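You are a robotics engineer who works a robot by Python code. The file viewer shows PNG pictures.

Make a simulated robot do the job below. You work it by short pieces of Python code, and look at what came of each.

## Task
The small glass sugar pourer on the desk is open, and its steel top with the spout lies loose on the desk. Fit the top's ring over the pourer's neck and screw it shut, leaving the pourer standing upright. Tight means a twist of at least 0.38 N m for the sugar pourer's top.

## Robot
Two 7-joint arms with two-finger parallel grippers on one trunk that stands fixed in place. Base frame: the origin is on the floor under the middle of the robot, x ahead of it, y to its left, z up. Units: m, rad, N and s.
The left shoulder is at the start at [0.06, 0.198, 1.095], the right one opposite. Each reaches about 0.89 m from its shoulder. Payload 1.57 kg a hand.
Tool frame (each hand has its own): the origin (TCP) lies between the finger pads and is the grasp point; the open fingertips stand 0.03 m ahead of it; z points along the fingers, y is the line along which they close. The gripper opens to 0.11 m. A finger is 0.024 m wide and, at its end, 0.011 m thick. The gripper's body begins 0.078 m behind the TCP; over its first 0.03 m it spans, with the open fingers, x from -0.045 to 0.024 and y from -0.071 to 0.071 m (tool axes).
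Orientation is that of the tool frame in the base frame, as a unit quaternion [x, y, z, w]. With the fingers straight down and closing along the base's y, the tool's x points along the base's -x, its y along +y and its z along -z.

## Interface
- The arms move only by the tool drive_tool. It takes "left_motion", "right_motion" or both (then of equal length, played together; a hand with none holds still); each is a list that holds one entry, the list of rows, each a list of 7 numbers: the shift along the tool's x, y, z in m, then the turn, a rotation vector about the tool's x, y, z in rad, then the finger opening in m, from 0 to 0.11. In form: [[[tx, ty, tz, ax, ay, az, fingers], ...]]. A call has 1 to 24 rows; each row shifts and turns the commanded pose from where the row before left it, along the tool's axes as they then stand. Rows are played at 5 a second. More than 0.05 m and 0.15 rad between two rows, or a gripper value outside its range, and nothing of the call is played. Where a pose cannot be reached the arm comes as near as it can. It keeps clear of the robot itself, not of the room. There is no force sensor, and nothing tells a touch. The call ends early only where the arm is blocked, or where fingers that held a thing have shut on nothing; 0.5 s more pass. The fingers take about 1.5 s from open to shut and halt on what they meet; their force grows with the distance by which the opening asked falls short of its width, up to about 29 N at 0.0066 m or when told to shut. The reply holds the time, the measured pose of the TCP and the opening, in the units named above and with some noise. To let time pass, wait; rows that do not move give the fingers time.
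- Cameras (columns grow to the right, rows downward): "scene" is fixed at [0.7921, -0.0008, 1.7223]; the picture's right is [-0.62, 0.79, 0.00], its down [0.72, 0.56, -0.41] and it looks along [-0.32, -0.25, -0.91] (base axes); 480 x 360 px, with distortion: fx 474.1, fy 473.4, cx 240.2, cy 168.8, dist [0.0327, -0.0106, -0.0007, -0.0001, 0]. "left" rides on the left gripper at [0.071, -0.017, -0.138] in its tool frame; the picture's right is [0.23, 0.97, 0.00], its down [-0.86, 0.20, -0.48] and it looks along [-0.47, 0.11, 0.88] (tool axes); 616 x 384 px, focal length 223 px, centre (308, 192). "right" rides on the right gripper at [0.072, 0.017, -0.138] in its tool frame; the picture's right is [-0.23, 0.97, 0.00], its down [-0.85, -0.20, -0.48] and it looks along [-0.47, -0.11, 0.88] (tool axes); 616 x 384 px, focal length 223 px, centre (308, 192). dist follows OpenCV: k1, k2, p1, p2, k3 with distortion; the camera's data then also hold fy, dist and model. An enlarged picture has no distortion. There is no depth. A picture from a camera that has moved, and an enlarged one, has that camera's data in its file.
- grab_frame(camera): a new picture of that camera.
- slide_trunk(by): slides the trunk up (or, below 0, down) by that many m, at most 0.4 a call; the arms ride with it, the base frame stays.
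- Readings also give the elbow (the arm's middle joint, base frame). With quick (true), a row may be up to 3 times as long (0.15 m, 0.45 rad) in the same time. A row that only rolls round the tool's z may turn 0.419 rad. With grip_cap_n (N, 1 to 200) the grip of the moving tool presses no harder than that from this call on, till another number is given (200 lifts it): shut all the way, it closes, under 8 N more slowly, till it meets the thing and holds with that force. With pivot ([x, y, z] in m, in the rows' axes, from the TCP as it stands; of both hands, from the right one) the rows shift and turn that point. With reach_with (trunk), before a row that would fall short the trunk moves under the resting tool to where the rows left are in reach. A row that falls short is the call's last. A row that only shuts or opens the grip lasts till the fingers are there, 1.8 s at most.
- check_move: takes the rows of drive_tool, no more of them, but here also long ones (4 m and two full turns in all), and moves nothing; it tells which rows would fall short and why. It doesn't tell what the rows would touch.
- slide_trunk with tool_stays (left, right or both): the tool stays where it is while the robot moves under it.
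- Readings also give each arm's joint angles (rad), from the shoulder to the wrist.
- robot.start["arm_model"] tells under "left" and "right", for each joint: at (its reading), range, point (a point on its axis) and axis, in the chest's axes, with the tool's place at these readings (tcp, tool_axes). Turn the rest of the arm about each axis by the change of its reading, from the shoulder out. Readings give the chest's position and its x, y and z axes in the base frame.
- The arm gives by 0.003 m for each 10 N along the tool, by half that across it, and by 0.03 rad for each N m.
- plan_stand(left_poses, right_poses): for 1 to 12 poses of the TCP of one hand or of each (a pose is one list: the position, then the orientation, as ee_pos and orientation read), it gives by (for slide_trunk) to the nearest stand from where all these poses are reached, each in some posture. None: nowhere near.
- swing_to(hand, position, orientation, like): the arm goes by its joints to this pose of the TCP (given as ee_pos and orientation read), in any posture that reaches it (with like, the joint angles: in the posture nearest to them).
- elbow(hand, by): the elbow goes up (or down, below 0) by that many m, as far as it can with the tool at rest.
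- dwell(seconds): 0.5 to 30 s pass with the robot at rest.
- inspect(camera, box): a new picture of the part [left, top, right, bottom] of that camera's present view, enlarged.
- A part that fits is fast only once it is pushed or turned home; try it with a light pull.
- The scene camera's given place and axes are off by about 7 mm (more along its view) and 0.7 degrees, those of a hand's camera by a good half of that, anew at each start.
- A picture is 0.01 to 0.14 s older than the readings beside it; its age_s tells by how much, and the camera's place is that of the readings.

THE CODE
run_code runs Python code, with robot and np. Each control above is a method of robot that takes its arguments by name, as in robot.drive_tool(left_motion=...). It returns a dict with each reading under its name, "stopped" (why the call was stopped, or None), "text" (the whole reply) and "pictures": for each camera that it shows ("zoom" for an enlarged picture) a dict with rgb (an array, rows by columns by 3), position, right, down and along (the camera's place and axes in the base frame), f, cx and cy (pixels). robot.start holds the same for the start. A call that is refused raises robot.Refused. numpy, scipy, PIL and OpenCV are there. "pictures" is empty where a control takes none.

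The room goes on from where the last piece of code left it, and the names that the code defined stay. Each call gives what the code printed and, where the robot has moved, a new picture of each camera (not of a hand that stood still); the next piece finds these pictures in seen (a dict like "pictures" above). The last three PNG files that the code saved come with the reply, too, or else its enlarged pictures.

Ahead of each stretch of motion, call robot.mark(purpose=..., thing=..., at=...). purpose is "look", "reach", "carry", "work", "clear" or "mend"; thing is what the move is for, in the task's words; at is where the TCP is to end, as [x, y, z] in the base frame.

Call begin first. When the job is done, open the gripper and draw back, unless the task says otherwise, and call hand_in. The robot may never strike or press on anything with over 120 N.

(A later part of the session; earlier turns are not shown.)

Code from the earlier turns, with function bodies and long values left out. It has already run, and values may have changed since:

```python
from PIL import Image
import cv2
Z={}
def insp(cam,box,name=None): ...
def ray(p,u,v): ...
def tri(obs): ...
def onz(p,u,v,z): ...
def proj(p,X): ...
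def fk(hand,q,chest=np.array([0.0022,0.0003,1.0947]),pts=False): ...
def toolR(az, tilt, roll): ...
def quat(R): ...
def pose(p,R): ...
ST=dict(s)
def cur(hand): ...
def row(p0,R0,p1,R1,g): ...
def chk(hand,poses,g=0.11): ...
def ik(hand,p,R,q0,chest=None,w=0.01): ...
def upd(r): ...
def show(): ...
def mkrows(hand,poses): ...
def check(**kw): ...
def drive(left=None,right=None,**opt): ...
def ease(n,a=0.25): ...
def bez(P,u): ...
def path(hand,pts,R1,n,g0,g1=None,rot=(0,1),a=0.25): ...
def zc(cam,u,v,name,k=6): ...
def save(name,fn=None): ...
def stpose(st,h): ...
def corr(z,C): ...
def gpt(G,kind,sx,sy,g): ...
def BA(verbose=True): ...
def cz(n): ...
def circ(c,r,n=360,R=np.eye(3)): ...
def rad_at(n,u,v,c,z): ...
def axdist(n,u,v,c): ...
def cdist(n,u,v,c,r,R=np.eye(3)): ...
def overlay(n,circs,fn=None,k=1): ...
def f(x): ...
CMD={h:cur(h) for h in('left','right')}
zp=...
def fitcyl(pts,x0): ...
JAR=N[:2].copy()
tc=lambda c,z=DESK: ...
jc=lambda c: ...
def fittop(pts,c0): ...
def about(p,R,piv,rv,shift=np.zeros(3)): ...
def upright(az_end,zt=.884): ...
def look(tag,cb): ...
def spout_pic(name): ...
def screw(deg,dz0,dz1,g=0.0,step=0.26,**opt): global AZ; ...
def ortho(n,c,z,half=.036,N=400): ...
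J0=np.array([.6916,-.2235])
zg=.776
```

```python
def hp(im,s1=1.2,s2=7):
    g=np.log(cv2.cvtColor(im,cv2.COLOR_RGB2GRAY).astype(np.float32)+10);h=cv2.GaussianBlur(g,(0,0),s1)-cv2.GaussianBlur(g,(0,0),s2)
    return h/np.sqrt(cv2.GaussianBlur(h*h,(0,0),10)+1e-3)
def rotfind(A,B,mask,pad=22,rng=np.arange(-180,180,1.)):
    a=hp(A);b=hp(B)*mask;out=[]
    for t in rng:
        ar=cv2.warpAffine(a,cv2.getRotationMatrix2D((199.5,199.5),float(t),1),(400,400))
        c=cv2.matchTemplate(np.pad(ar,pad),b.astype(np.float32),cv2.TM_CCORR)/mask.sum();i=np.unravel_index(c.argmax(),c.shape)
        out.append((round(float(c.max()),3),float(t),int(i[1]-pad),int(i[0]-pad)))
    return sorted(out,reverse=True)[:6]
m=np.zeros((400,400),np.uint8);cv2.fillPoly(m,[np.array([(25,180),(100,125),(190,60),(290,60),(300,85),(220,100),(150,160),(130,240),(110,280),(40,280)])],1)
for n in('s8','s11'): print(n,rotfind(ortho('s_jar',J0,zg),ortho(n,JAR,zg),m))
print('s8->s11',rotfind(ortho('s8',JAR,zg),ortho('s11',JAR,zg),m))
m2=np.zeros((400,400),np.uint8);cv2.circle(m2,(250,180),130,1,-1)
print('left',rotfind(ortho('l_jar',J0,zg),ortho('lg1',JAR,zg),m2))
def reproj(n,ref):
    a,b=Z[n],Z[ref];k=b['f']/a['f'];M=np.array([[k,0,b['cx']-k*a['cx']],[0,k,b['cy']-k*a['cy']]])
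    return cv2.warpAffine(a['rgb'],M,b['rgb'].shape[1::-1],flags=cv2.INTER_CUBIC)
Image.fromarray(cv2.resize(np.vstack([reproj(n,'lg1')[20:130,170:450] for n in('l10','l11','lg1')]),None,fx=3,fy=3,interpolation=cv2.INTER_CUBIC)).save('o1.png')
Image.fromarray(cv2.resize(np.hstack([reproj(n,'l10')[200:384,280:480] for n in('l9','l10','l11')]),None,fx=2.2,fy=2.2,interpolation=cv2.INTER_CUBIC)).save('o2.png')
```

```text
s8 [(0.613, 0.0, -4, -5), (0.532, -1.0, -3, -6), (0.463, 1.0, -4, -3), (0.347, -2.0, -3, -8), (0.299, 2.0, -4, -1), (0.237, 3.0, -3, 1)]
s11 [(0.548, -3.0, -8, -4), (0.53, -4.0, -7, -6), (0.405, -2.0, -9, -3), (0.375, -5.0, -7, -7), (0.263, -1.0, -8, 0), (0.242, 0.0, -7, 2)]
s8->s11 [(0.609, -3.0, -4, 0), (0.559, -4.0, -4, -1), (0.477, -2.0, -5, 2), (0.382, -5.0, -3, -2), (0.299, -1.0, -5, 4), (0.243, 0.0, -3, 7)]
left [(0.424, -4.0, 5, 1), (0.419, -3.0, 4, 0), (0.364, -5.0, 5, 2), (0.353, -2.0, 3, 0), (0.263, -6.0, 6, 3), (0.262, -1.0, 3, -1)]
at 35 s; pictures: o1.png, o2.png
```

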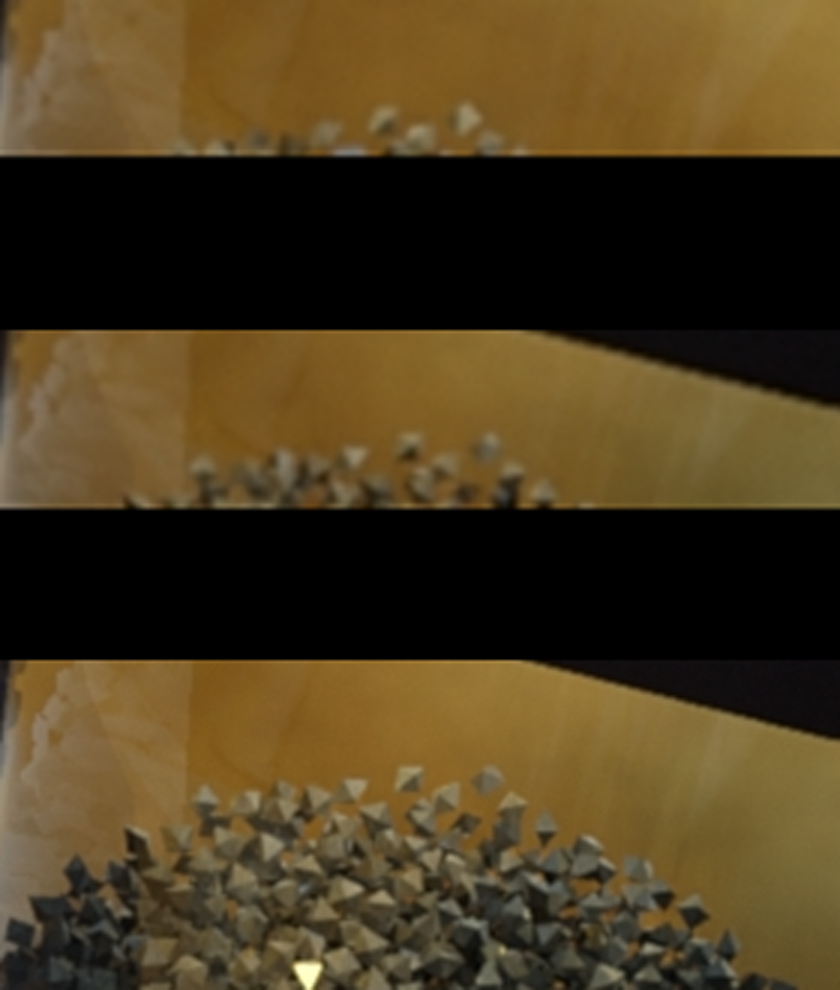

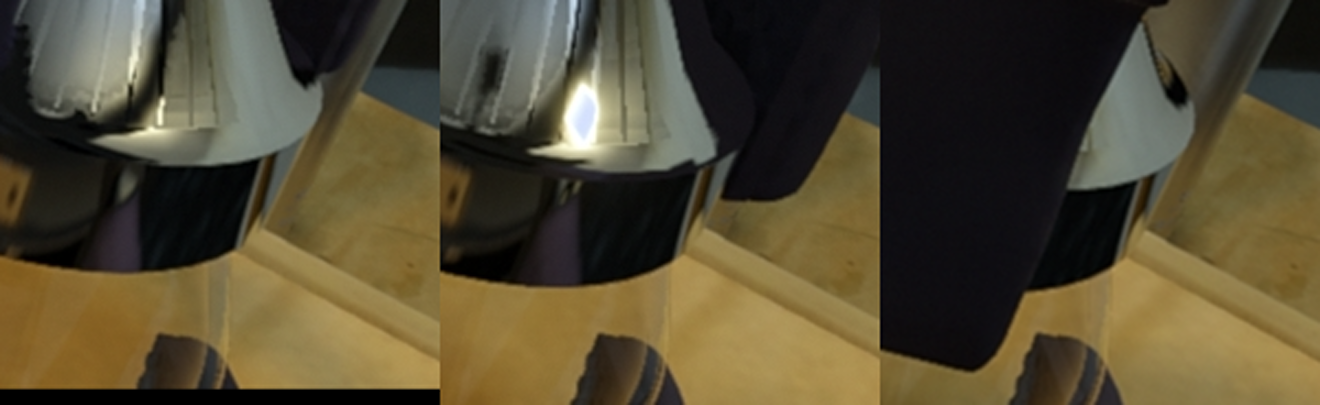

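```python
print(seen.keys())
def full(cam,name):
    z=dict(robot.grab_frame(camera=cam)['pictures'][cam]);z['cam']=cam;z['st']={k:ST[k] for k in ST if k.startswith(('left_','right_'))};Z[name]=z;return z
full('left','LF1');full('right','RF1')
W={'pc1':[.5804,-.0182,.7603],'pc3':[.79,-.0188,.7602],'S':[.6078,.064,.7604],'corner':[.5862,-.3786,.7602],'scl':[.601,.0556,.7602]}
ims=[]
for k in('pc1','pc3','scl','corner'):
    print(k,proj(cz('RF1'),W[k]))
    zp('right',np.array(W[k]),'rw_'+k,6);u,v=proj(cz('rw_'+k),W[k])[0];print(u,v)
    im=Z['rw_'+k]['rgb'].copy();cv2.drawMarker(im,(int(round(u)),int(round(v))),(255,0,0),cv2.MARKER_CROSS,9);ims.append(im)
Image.fromarray(np.vstack([np.hstack(ims[:2]),np.hstack(ims[2:])])).save('o1.png')
# loaded reference tiles for later comparison
TL=[(70,40),(200,40),(470,50),(560,90),(430,170),(540,200),(60,200),(60,290)]
TR=[(60,40),(110,150),(40,110),(540,120),(560,40),(430,170),(560,200),(300,40)]
def tiles(tag):
    for i,(u,v) in enumerate(TL): zc('left',u,v,f'TL{tag}_{i}',4)
    for i,(u,v) in enumerate(TR): zc('right',u,v,f'TR{tag}_{i}',4)
tiles('a')
Image.fromarray(np.vstack([Z['l9']['rgb'],reproj('l11','l9')])).save('o2.png');save('LF1')
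```

```text
dict_keys(['scene', 'right', 'left'])
pc1 [[134.3629 163.415 ]]
307.28416192130294 194.46757927999576
pc3 [[ 97.5565 -77.5973]]
308.48928148611753 -463.83873574420863
scl [[ 64.7825 133.4855]]
309.90747076528214 194.99513081763877
corner [[406.6309 215.3121]]
308.6930931789574 193.80196250961112
at 35 s; pictures: o1.png, o2.png, LF1.png
```

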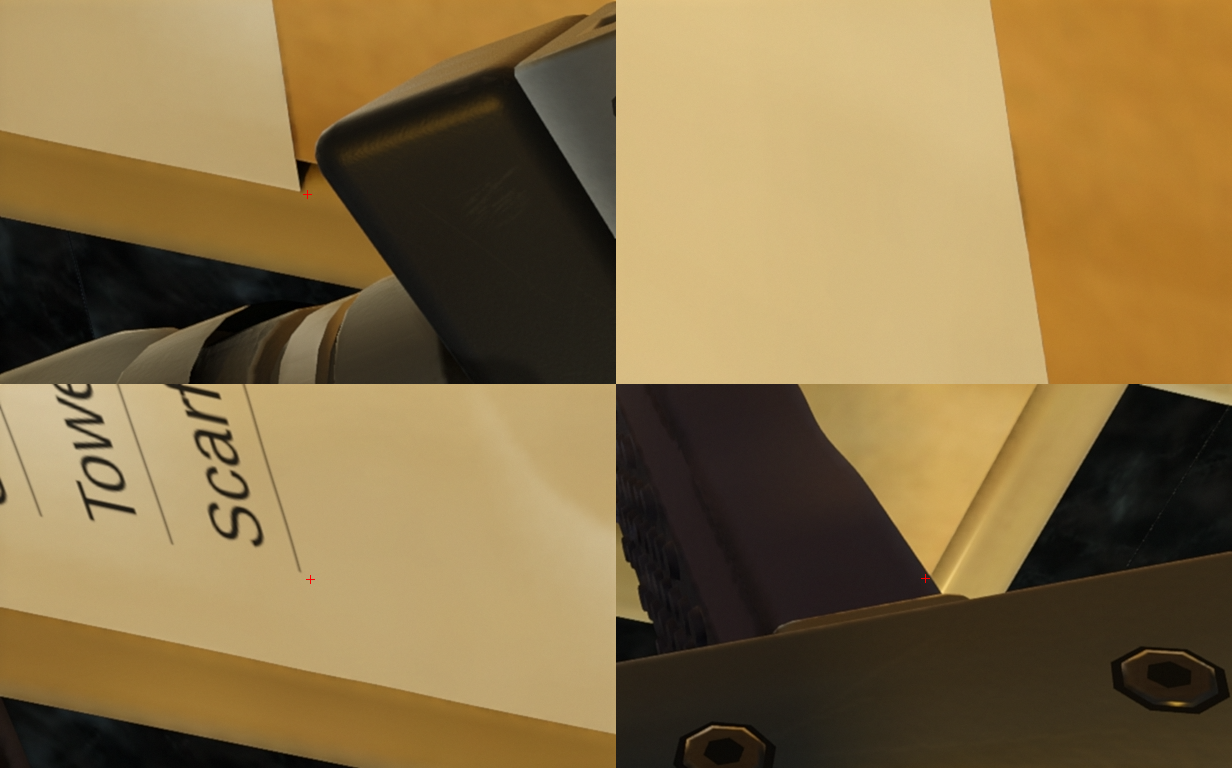

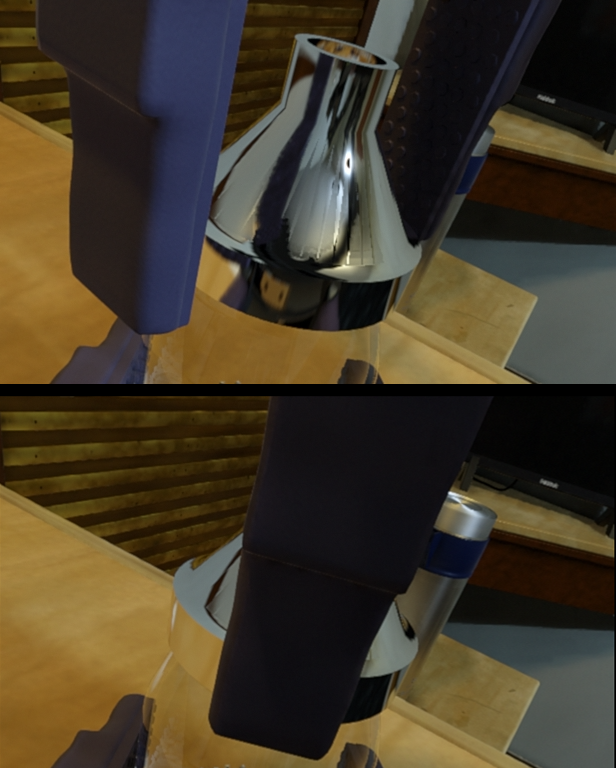

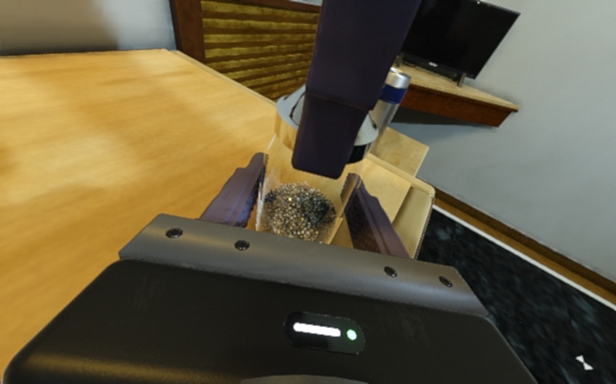

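```python
screw(20,0,0,step=.15);show();full('left','LF2');full('right','RF2');tiles('b')
zp('left',np.r_[JAR,.775],'lg2',4)
def shift(a,b):
    A=cv2.cvtColor(Z[a]['rgb'],cv2.COLOR_RGB2GRAY).astype(np.float32);B=cv2.cvtColor(Z[b]['rgb'],cv2.COLOR_RGB2GRAY).astype(np.float32)
    A=cv2.GaussianBlur(A,(0,0),1.5)-cv2.GaussianBlur(A,(0,0),8);B=cv2.GaussianBlur(B,(0,0),1.5)-cv2.GaussianBlur(B,(0,0),8)
    c=cv2.matchTemplate(B,A[50:-50,50:-50],cv2.TM_CCOEFF_NORMED);i=np.unravel_index(c.argmax(),c.shape);return i[1]-50,i[0]-50,round(float(c.max()),2)
for i in range(len(TL)): print(TL[i],shift(f'TLa_{i}',f'TLb_{i}'))
print('glass',rotfind(ortho('lg1',JAR,zg),ortho('lg2',JAR,zg),m2,rng=np.arange(-25,5,.5))[:3])
zp('left',np.r_[JAR,.868],'l12',2.4)
Image.fromarray(np.vstack([reproj('l11','l9'),reproj('l12','l9')])).save('o2.png')
```

```text
t 36.3 stopped None chest [0.0029, -0.0016, 1.024]
left [ 0.654  -0.2179  0.805 ] dpos [-0.0002  0.0011  0.0002] drot [0.0071 0.0008 0.0039] grip 0.0652 q [-0.325, 1.265, -0.035, 1.379, 2.152, 0.682, 0.305] elbow [0.3497, 0.128, 1.1099]
right [ 0.6574 -0.2205  0.8792] dpos [ 0.0018 -0.0004  0.001 ] drot [0.0079 0.0024 0.0134] grip 0.0578 q [-0.309, 0.976, -0.623, 0.962, 0.168, 1.281, 2.909] elbow [0.325, -0.189, 1.1875]
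(70, 40) (np.int64(-8), np.int64(-2), 0.98)
(200, 40) (np.int64(-7), np.int64(-3), 0.98)
(470, 50) (np.int64(-6), np.int64(-5), 0.98)
(560, 90) (np.int64(-6), np.int64(-5), 0.99)
(430, 170) (np.int64(-4), np.int64(-4), 0.85)
(540, 200) (np.int64(-6), np.int64(-7), 0.99)
(60, 200) (np.int64(-2), np.int64(1), 0.93)
(60, 290) (np.int64(0), np.int64(0), 1.0)
glass [(0.867, -0.5, 2, -12), (0.832, 0.0, 2, -13), (0.832, -1.0, 2, -11)]
at 36 s; pictures: scene, right, o2.png
```

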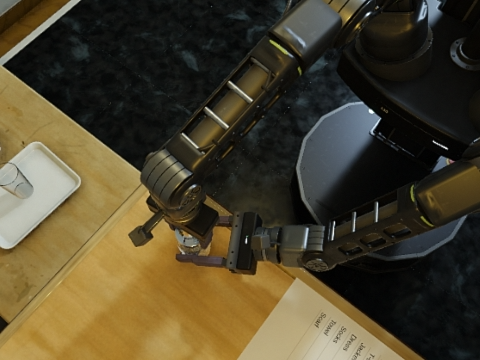

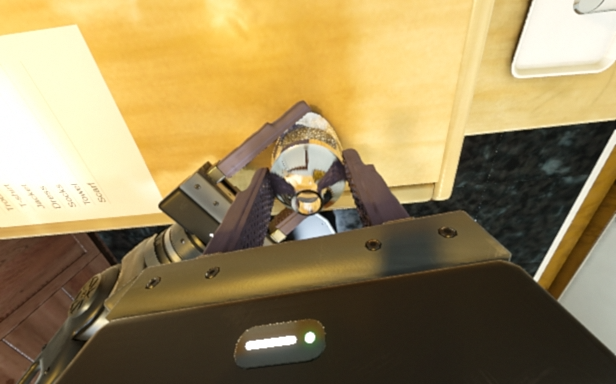

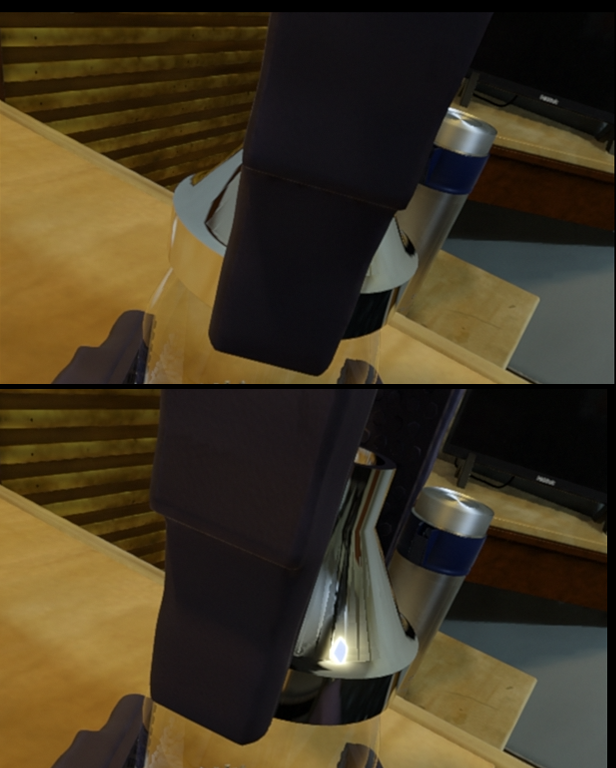

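```python
p0,R0=CMD['right']
drive(right=[(p0,R0,0.074)]);show();tiles('c');full('left','LF3');full('right','RF3');zp('left',np.r_[JAR,.775],'lg3',4)
for i in range(len(TL)): print('L',TL[i],shift(f'TLc_{i}',f'TLb_{i}'),shift(f'TLc_{i}',f'TLa_{i}'))
for i in range(len(TR)): print('R',TR[i],shift(f'TRc_{i}',f'TRb_{i}'))
screw(-130,0,0,g=0.074,step=.36);show();spout_pic('sp5')
overlay('sp5',[(np.r_[JAR,.8971],.0099)],'o1.png',1)
zp('left',np.r_[JAR,.868],'l13',2.4);overlay('l13',tc(JAR,.850)+jc(JAR),'o2.png',2)
zp('right',np.r_[JAR,.868],'r13',3);overlay('r13',tc(JAR,.850)+jc(JAR),'o3.png',2)
```

```text
t 36.9 stopped None chest [0.003, -0.0015, 1.024]
left [ 0.654  -0.2167  0.8046] dpos [-0.0002  0.0023 -0.0002] drot [0.0044 0.0002 0.0111] grip 0.0652 q [-0.328, 1.264, -0.033, 1.386, 2.178, 0.682, 0.286] elbow [0.3497, 0.1285, 1.114]
right [ 0.6572 -0.22    0.8791] dpos [0.0016 0.0001 0.0009] drot [0.006  0.0003 0.0054] grip 0.0736 q [-0.311, 0.976, -0.623, 0.963, 0.169, 1.281, 2.918] elbow [0.325, -0.189, 1.1875]
L (70, 40) (np.int64(-22), np.int64(-2), 0.98) (np.int64(-14), np.int64(0), 0.99)
L (200, 40) (np.int64(-16), np.int64(-4), 0.92) (np.int64(-9), np.int64(-1), 0.95)
L (470, 50) (np.int64(-15), np.int64(-7), 0.93) (np.int64(-9), np.int64(-2), 0.96)
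L (560, 90) (np.int64(-15), np.int64(-7), 0.98) (np.int64(-9), np.int64(-2), 0.99)
L (430, 170) (np.int64(-8), np.int64(-6), 0.77) (np.int64(-4), np.int64(-1), 0.9)
L (540, 200) (np.int64(-8), np.int64(-8), 0.98) (np.int64(-9), np.int64(-5), 0.99)
L (60, 200) (np.int64(-6), np.int64(5), 0.8) (np.int64(-5), np.int64(4), 0.88)
L (60, 290) (np.int64(0), np.int64(0), 0.99) (np.int64(0), np.int64(0), 0.99)
R (60, 40) (np.int64(-2), np.int64(-8), 0.96)
R (110, 150) (np.int64(-4), np.int64(-5), 0.94)
R (40, 110) (np.int64(1), np.int64(1), 0.96)
R (540, 120) (np.int64(-9), np.int64(9), 0.92)
R (560, 40) (np.int64(-3), np.int64(10), 0.97)
R (430, 170) (np.int64(-3), np.int64(4), 0.7)
R (560, 200) (np.int64(-9), np.int64(7), 0.96)
R (300, 40) (np.int64(2), np.int64(1), 0.88)
t 38.9 stopped None chest [0.0029, -0.0017, 1.0241]
left [ 0.6536 -0.2172  0.8046] dpos [-0.0006  0.0018 -0.0002] drot [0.0044 0.0002 0.0111] grip 0.0652 q [-0.328, 1.264, -0.033, 1.386, 2.178, 0.682, 0.288] elbow [0.3497, 0.1285, 1.114]
right [ 0.657 -0.221  0.879] dpos [ 0.0014 -0.0009  0.0008] drot [0.0052 0.0022 0.008 ] grip 0.0736 q [-0.127, 0.911, -0.22, 0.962, -0.18, 1.285, 0.805] elbow [0.3238, -0.2296, 1.1823]
at 39 s; pictures: scene, right, o1.png, o2.png, o3.png
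```

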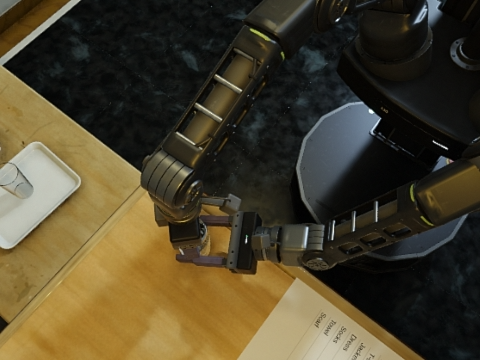

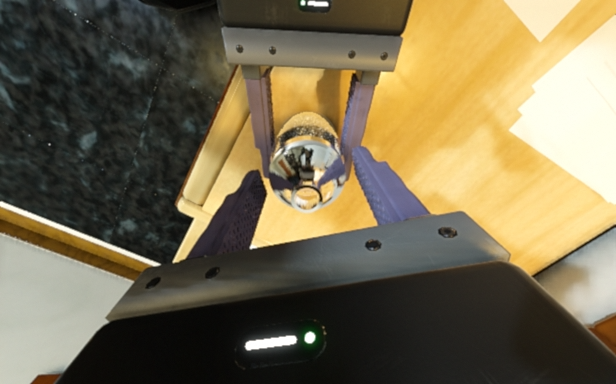

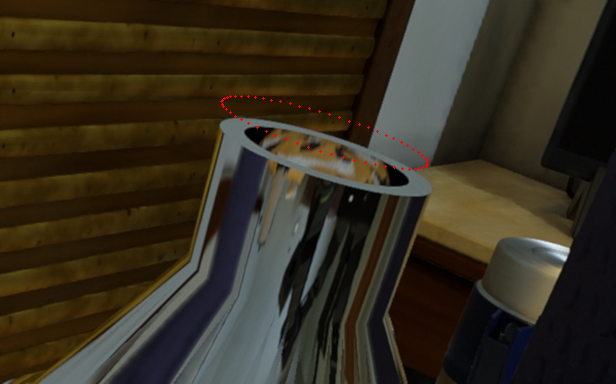

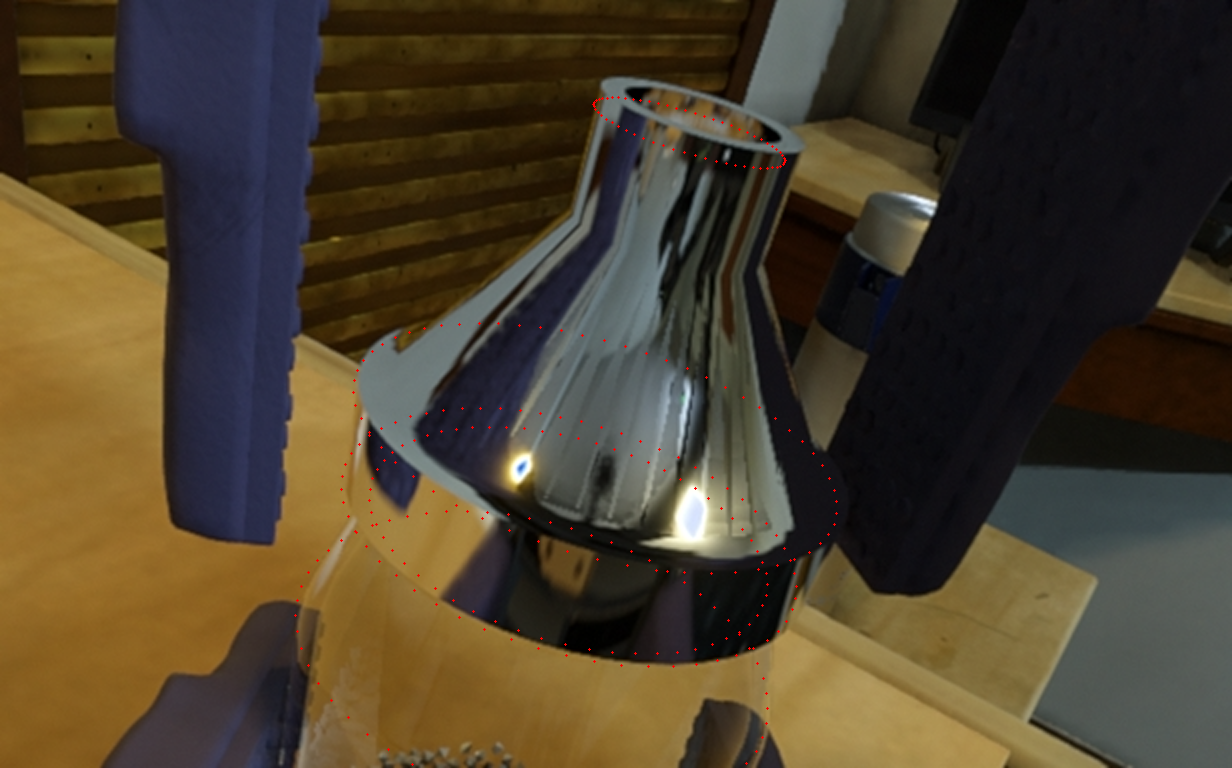

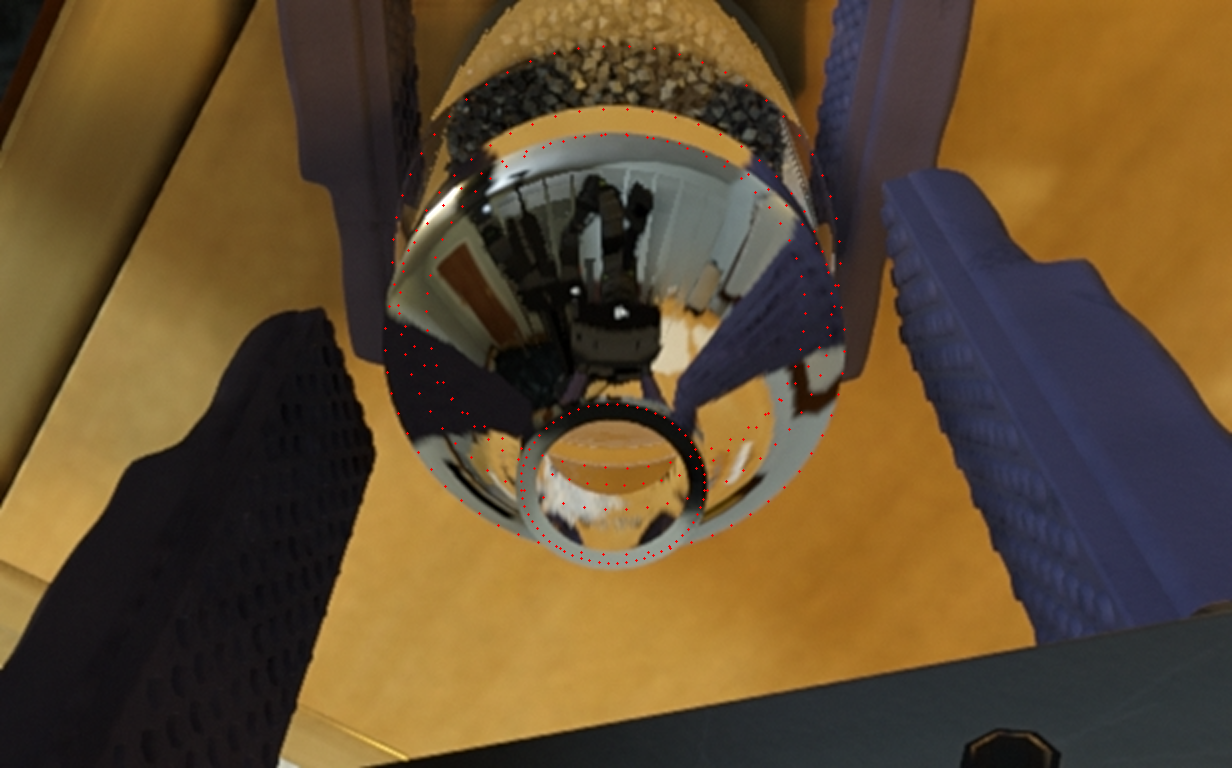

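```python
tiles('d');zp('left',np.r_[JAR,.775],'lg4',4)
p0,R0=CMD['right']
drive(right=[(p0,R0,0.0)],grip_cap_n=29);show()
screw(22,0,0,step=.13);show();tiles('e');zp('left',np.r_[JAR,.775],'lg5',4);spout_pic('sp6')
for i in range(len(TL)): print('L',TL[i],shift(f'TLd_{i}',f'TLe_{i}'))
print('glass',rotfind(ortho('lg4',JAR,zg),ortho('lg5',JAR,zg),m2,pad=35,rng=np.arange(-30,5,.5))[:3])
overlay('sp6',[(np.r_[JAR,.8971],.0099)],'o1.png',1);
zp('left',np.r_[JAR,.868],'l14',2.4);overlay('l14',tc(JAR,.850)+jc(JAR),'o2.png',2);
```

```text
t 40.2 stopped None chest [0.0029, -0.0017, 1.0241]
left [ 0.6538 -0.2172  0.8046] dpos [-0.0004  0.0018 -0.0002] drot [0.0044 0.0002 0.0111] grip 0.0652 q [-0.328, 1.264, -0.033, 1.386, 2.178, 0.681, 0.288] elbow [0.3497, 0.1285, 1.114]
right [ 0.6567 -0.2211  0.8788] dpos [ 0.0011 -0.001   0.0006] drot [0.0052 0.0022 0.008 ] grip 0.0565 q [-0.129, 0.909, -0.222, 0.965, -0.182, 1.283, 0.806] elbow [0.3241, -0.2286, 1.1881]
t 41.3 stopped None chest [0.0029, -0.0016, 1.024]
left [ 0.6535 -0.2167  0.8046] dpos [-0.0007  0.0023 -0.0002] drot [0.0013 0.0028 0.0013] grip 0.0652 q [-0.323, 1.265, -0.033, 1.379, 2.152, 0.686, 0.307] elbow [0.347, 0.1287, 1.1095]
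right [ 0.6564 -0.2208  0.8788] dpos [ 0.0008 -0.0007  0.0006] drot [-0.0006  0.0028  0.0103] grip 0.0572 q [-0.166, 0.915, -0.293, 0.97, -0.127, 1.274, 1.162] elbow [0.3217, -0.2234, 1.1875]
L (70, 40) (np.int64(-11), np.int64(-2), 0.97)
L (200, 40) (np.int64(-10), np.int64(-1), 0.82)
L (470, 50) (np.int64(-16), np.int64(0), 0.84)
L (560, 90) (np.int64(-16), np.int64(-1), 0.97)
L (430, 170) (np.int64(-7), np.int64(-2), 0.63)
L (540, 200) (np.int64(-16), np.int64(-6), 0.98)
L (60, 200) (np.int64(-4), np.int64(3), 0.91)
L (60, 290) (np.int64(0), np.int64(0), 0.99)
glass [(0.858, -0.5, -5, 6), (0.829, 0.0, -5, 6), (0.829, -1.0, -5, 7)]
at 41 s; pictures: scene, right, o1.png, o2.png
```

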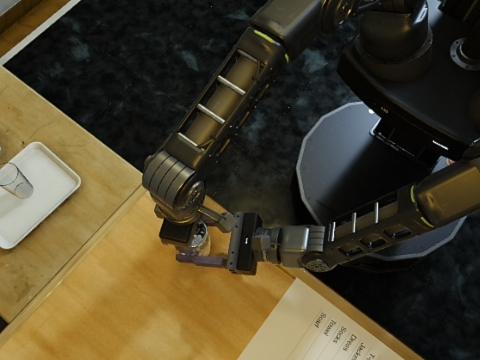

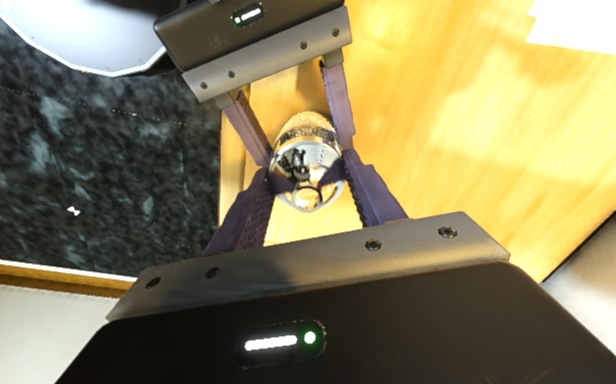

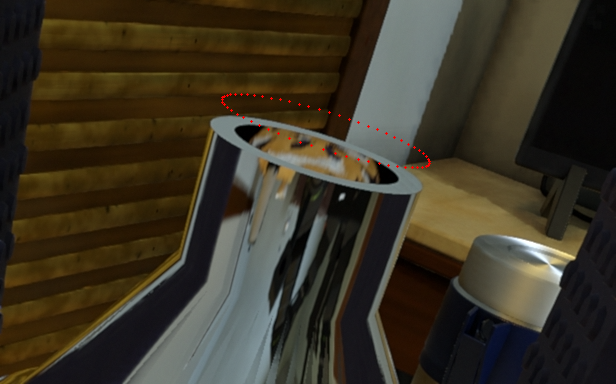

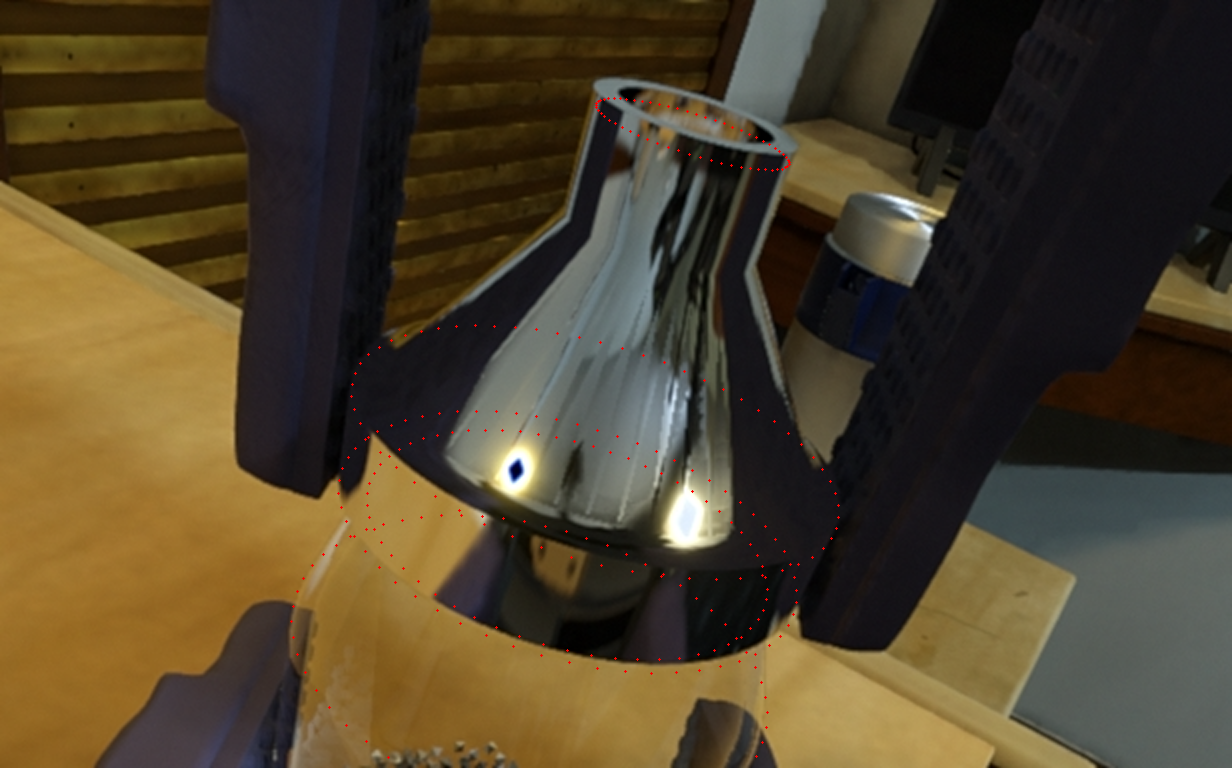

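```python
def big(n,fn,k=2):
    im=cv2.resize(Z[n]['rgb'],None,fx=k,fy=k,interpolation=cv2.INTER_CUBIC)
    lab=cv2.cvtColor(im,cv2.COLOR_RGB2LAB);lab[...,0]=cv2.createCLAHE(2,(4,4)).apply(lab[...,0])
    im=cv2.cvtColor(lab,cv2.COLOR_LAB2RGB)
    if fn: Image.fromarray(im).save(fn)
    return im
def detail(t):
    zc('left',335,100,'dA'+t,6);zc('left',320,145,'dB'+t,4.5);zc('right',308,175,'dC'+t,5)
detail('1');big('dA1','o1.png');big('dB1','o2.png');big('dC1','o3.png');
```

```text
at 41 s; pictures: o1.png, o2.png, o3.png
```

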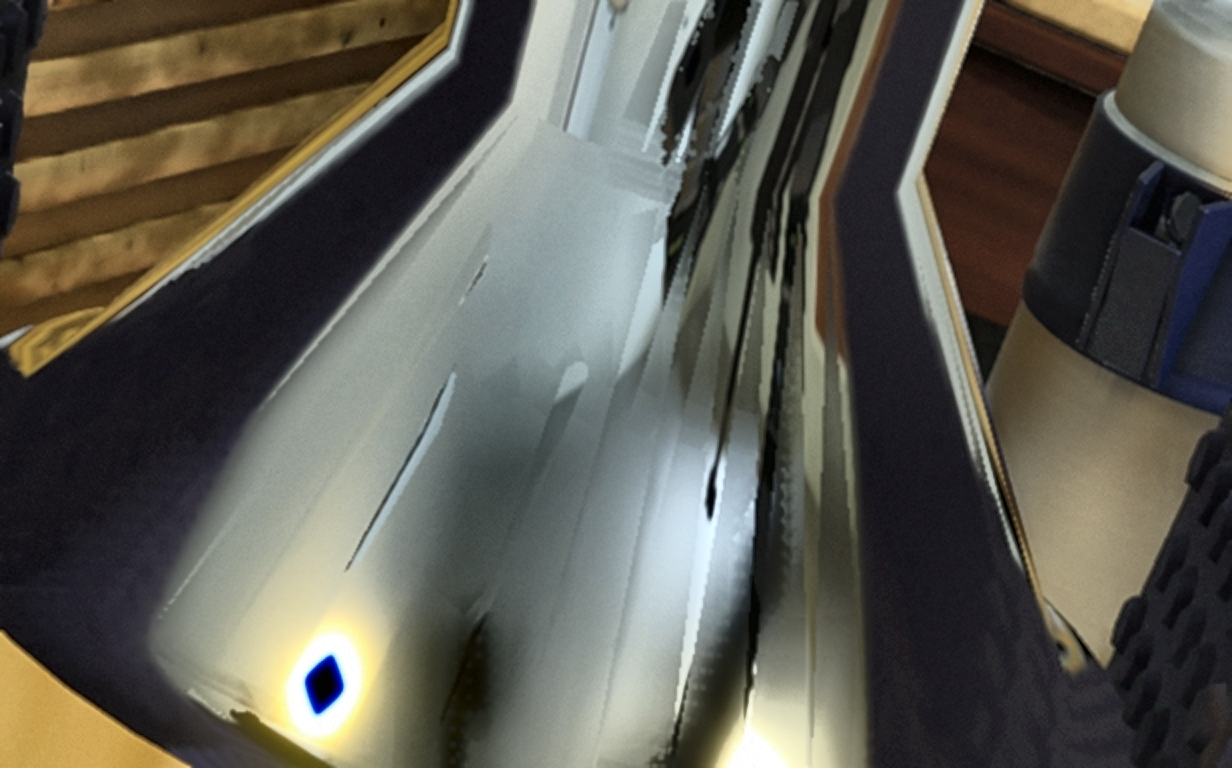

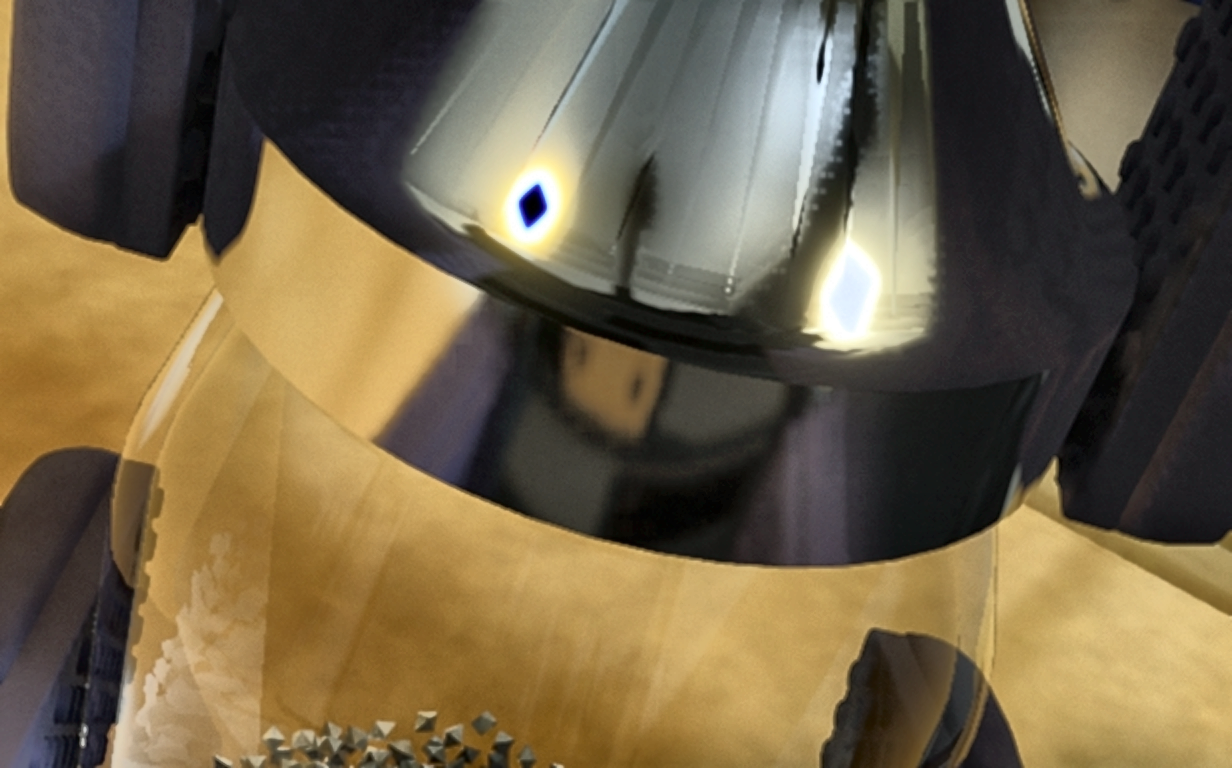

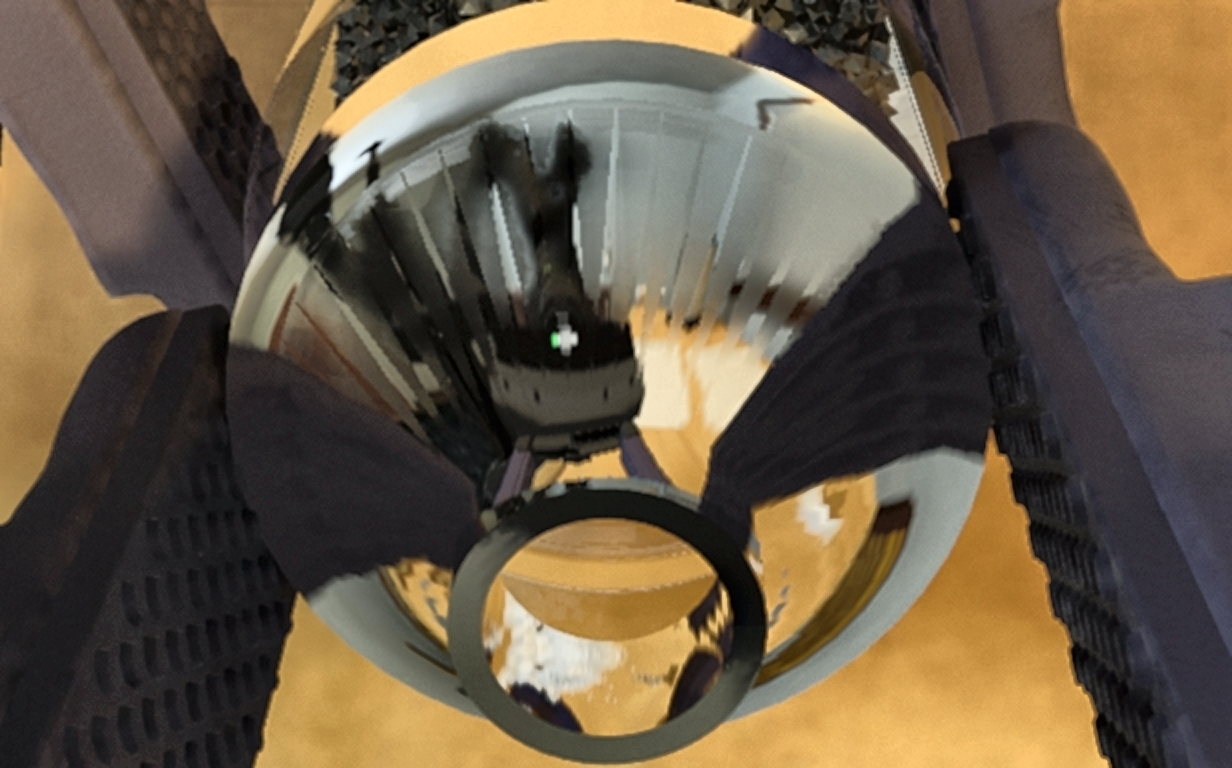

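```python
screw(26.25,0,0,step=.13);show();tiles('f');zp('left',np.r_[JAR,.775],'lg6',4);detail('2')
for i in range(len(TL)): print('L',TL[i],shift(f'TLd_{i}',f'TLf_{i}'))
print('glass',rotfind(ortho('lg4',JAR,zg),ortho('lg6',JAR,zg),m2,pad=35,rng=np.arange(-35,5,.5))[:3])
big('dB2','o2.png');big('dC2','o3.png');
```

```text
t 42.5 stopped None chest [0.0029, -0.0016, 1.024]
left [ 0.6535 -0.2168  0.8046] dpos [-0.0007  0.0022 -0.0002] drot [ 0.0009  0.0034 -0.0049] grip 0.0652 q [-0.321, 1.267, -0.033, 1.374, 2.14, 0.686, 0.318] elbow [0.347, 0.1287, 1.1095]
right [ 0.6562 -0.2204  0.8793] dpos [ 0.0006 -0.0003  0.0011] drot [-0.0027  0.0057  0.0152] grip 0.0575 q [-0.204, 0.927, -0.375, 0.969, -0.056, 1.274, 1.585] elbow [0.3242, -0.2165, 1.187]
L (70, 40) (np.int64(-17), np.int64(-5), 0.97)
L (200, 40) (np.int64(-16), np.int64(-4), 0.77)
L (470, 50) (np.int64(-20), np.int64(-5), 0.74)
L (560, 90) (np.int64(-21), np.int64(-5), 0.96)
L (430, 170) (np.int64(-8), np.int64(-4), 0.52)
L (540, 200) (np.int64(-17), np.int64(-9), 0.98)
L (60, 200) (np.int64(-6), np.int64(5), 0.84)
L (60, 290) (np.int64(0), np.int64(0), 0.99)
glass [(0.736, -1.5, 1, -6), (0.735, -1.0, 0, -7), (0.706, -2.0, 1, -6)]
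at 43 s; pictures: scene, right, o2.png, o3.png
```

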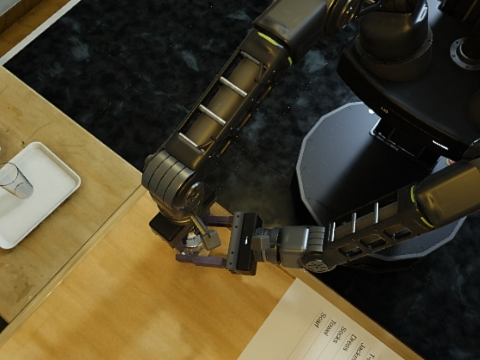

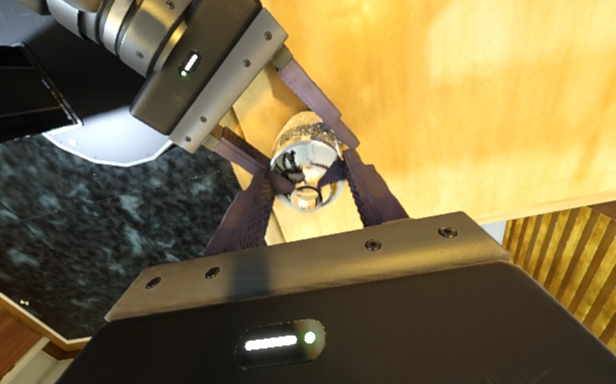

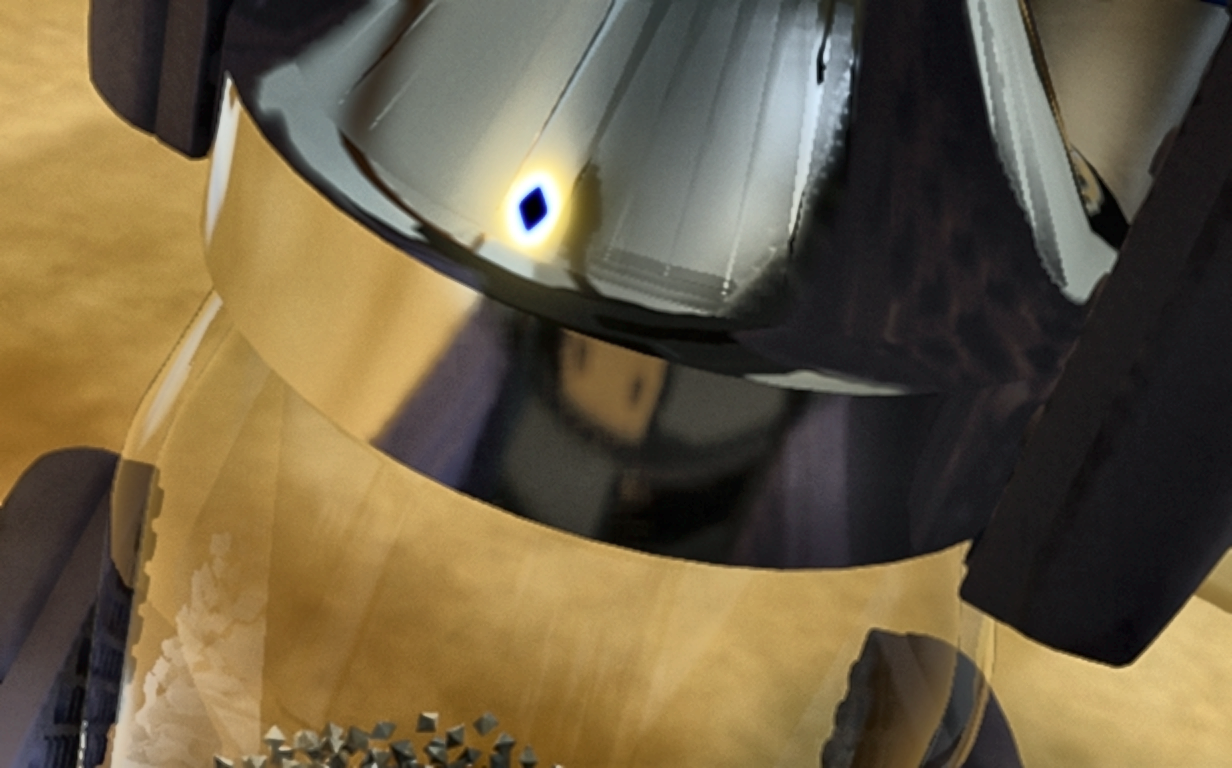

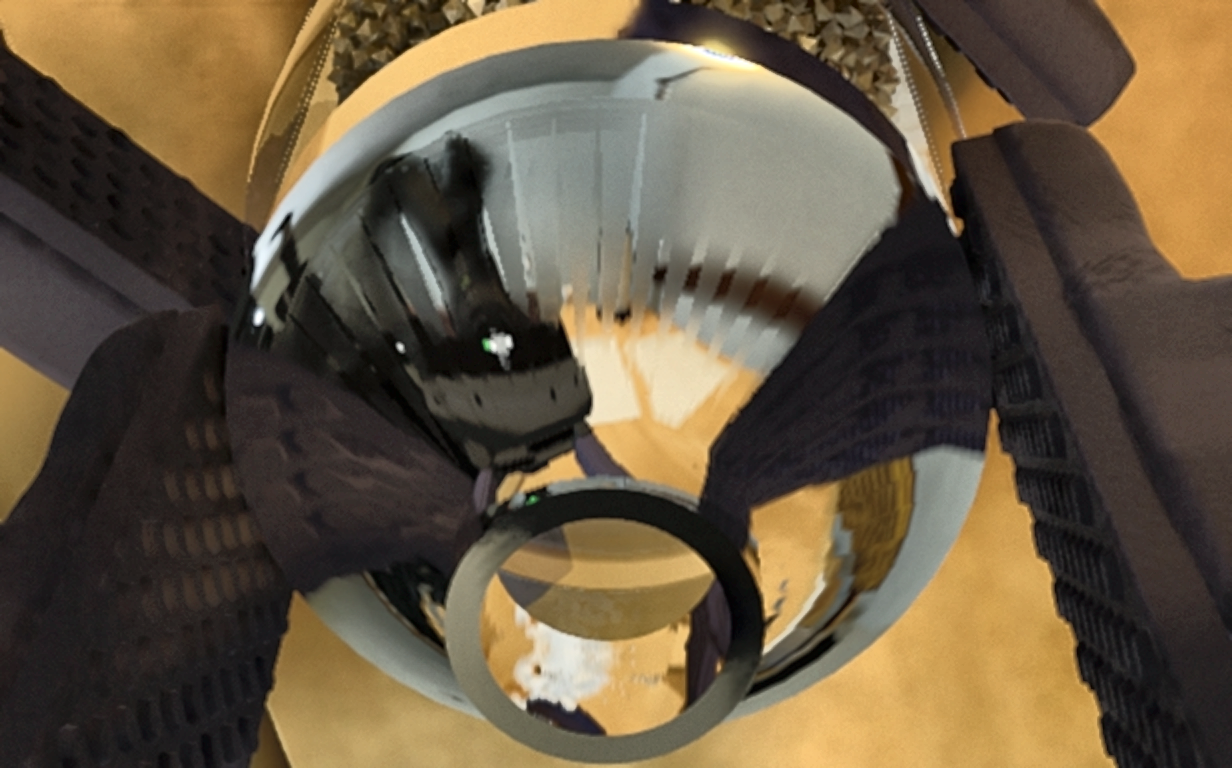

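```python
def sub(a,b,box,pad=10):
    A,B=[cv2.GaussianBlur(cv2.resize(cv2.cvtColor(Z[n]['rgb'],cv2.COLOR_RGB2GRAY),None,fx=4,fy=4,interpolation=cv2.INTER_CUBIC).astype(np.float32),(0,0),2) for n in(a,b)]
    l,t,r,bt=[2*x for x in box];P=pad*4
    c=cv2.matchTemplate(B[t-P:bt+P,l-P:r+P],A[t:bt,l:r],cv2.TM_CCOEFF_NORMED);i=np.unravel_index(c.argmax(),c.shape);return (i[1]-P)/2,(i[0]-P)/2,round(float(c.max()),2)
screw(25,0,0,step=.13);show();tiles('g');zp('left',np.r_[JAR,.775],'lg7',4);detail('3')
for i in range(len(TL)): print('L',TL[i],shift(f'TLd_{i}',f'TLg_{i}'))
print('glass',rotfind(ortho('lg4',JAR,zg),ortho('lg7',JAR,zg),m2,pad=35,rng=np.arange(-35,5,.5))[:3])
for a,b in(('dB1','dB2'),('dB2','dB3')): print('ring',sub(a,b,(340,380,560,540)),'jar',sub(a,b,(110,330,230,440)))
big('dB3','o2.png');big('dC3','o3.png');
```

```text
t 43.7 stopped None chest [0.003, -0.0016, 1.0241]
left [ 0.653  -0.2177  0.8053] dpos [-0.0012  0.0013  0.0005] drot [ 0.0062  0.0022 -0.0086] grip 0.0652 q [-0.323, 1.267, -0.035, 1.372, 2.131, 0.682, 0.323] elbow [0.347, 0.1287, 1.1095]
right [ 0.6564 -0.2205  0.8788] dpos [ 0.0008 -0.0004  0.0006] drot [0.0058 0.0059 0.022 ] grip 0.0575 q [-0.237, 0.941, -0.452, 0.965, 0.016, 1.276, 1.981] elbow [0.3244, -0.2064, 1.1879]
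L (70, 40) (np.int64(-26), np.int64(-3), 0.96)
L (200, 40) (np.int64(-22), np.int64(-5), 0.75)
L (470, 50) (np.int64(-24), np.int64(-10), 0.8)
L (560, 90) (np.int64(-23), np.int64(-11), 0.97)
L (430, 170) (np.int64(-10), np.int64(-8), 0.54)
L (540, 200) (np.int64(-18), np.int64(-15), 0.98)
L (60, 200) (np.int64(-10), np.int64(9), 0.78)
L (60, 290) (np.int64(0), np.int64(0), 0.98)
glass [(0.76, -2.0, -8, -13), (0.75, -1.5, -8, -13), (0.71, -2.5, -7, -13)]
ring (np.float64(-2.0), np.float64(2.0), 1.0) jar (np.float64(-0.5), np.float64(1.5), 0.98)
ring (np.float64(1.0), np.float64(-1.0), 1.0) jar (np.float64(-3.0), np.float64(5.5), 0.97)
at 44 s; pictures: scene, right, o2.png, o3.png
```

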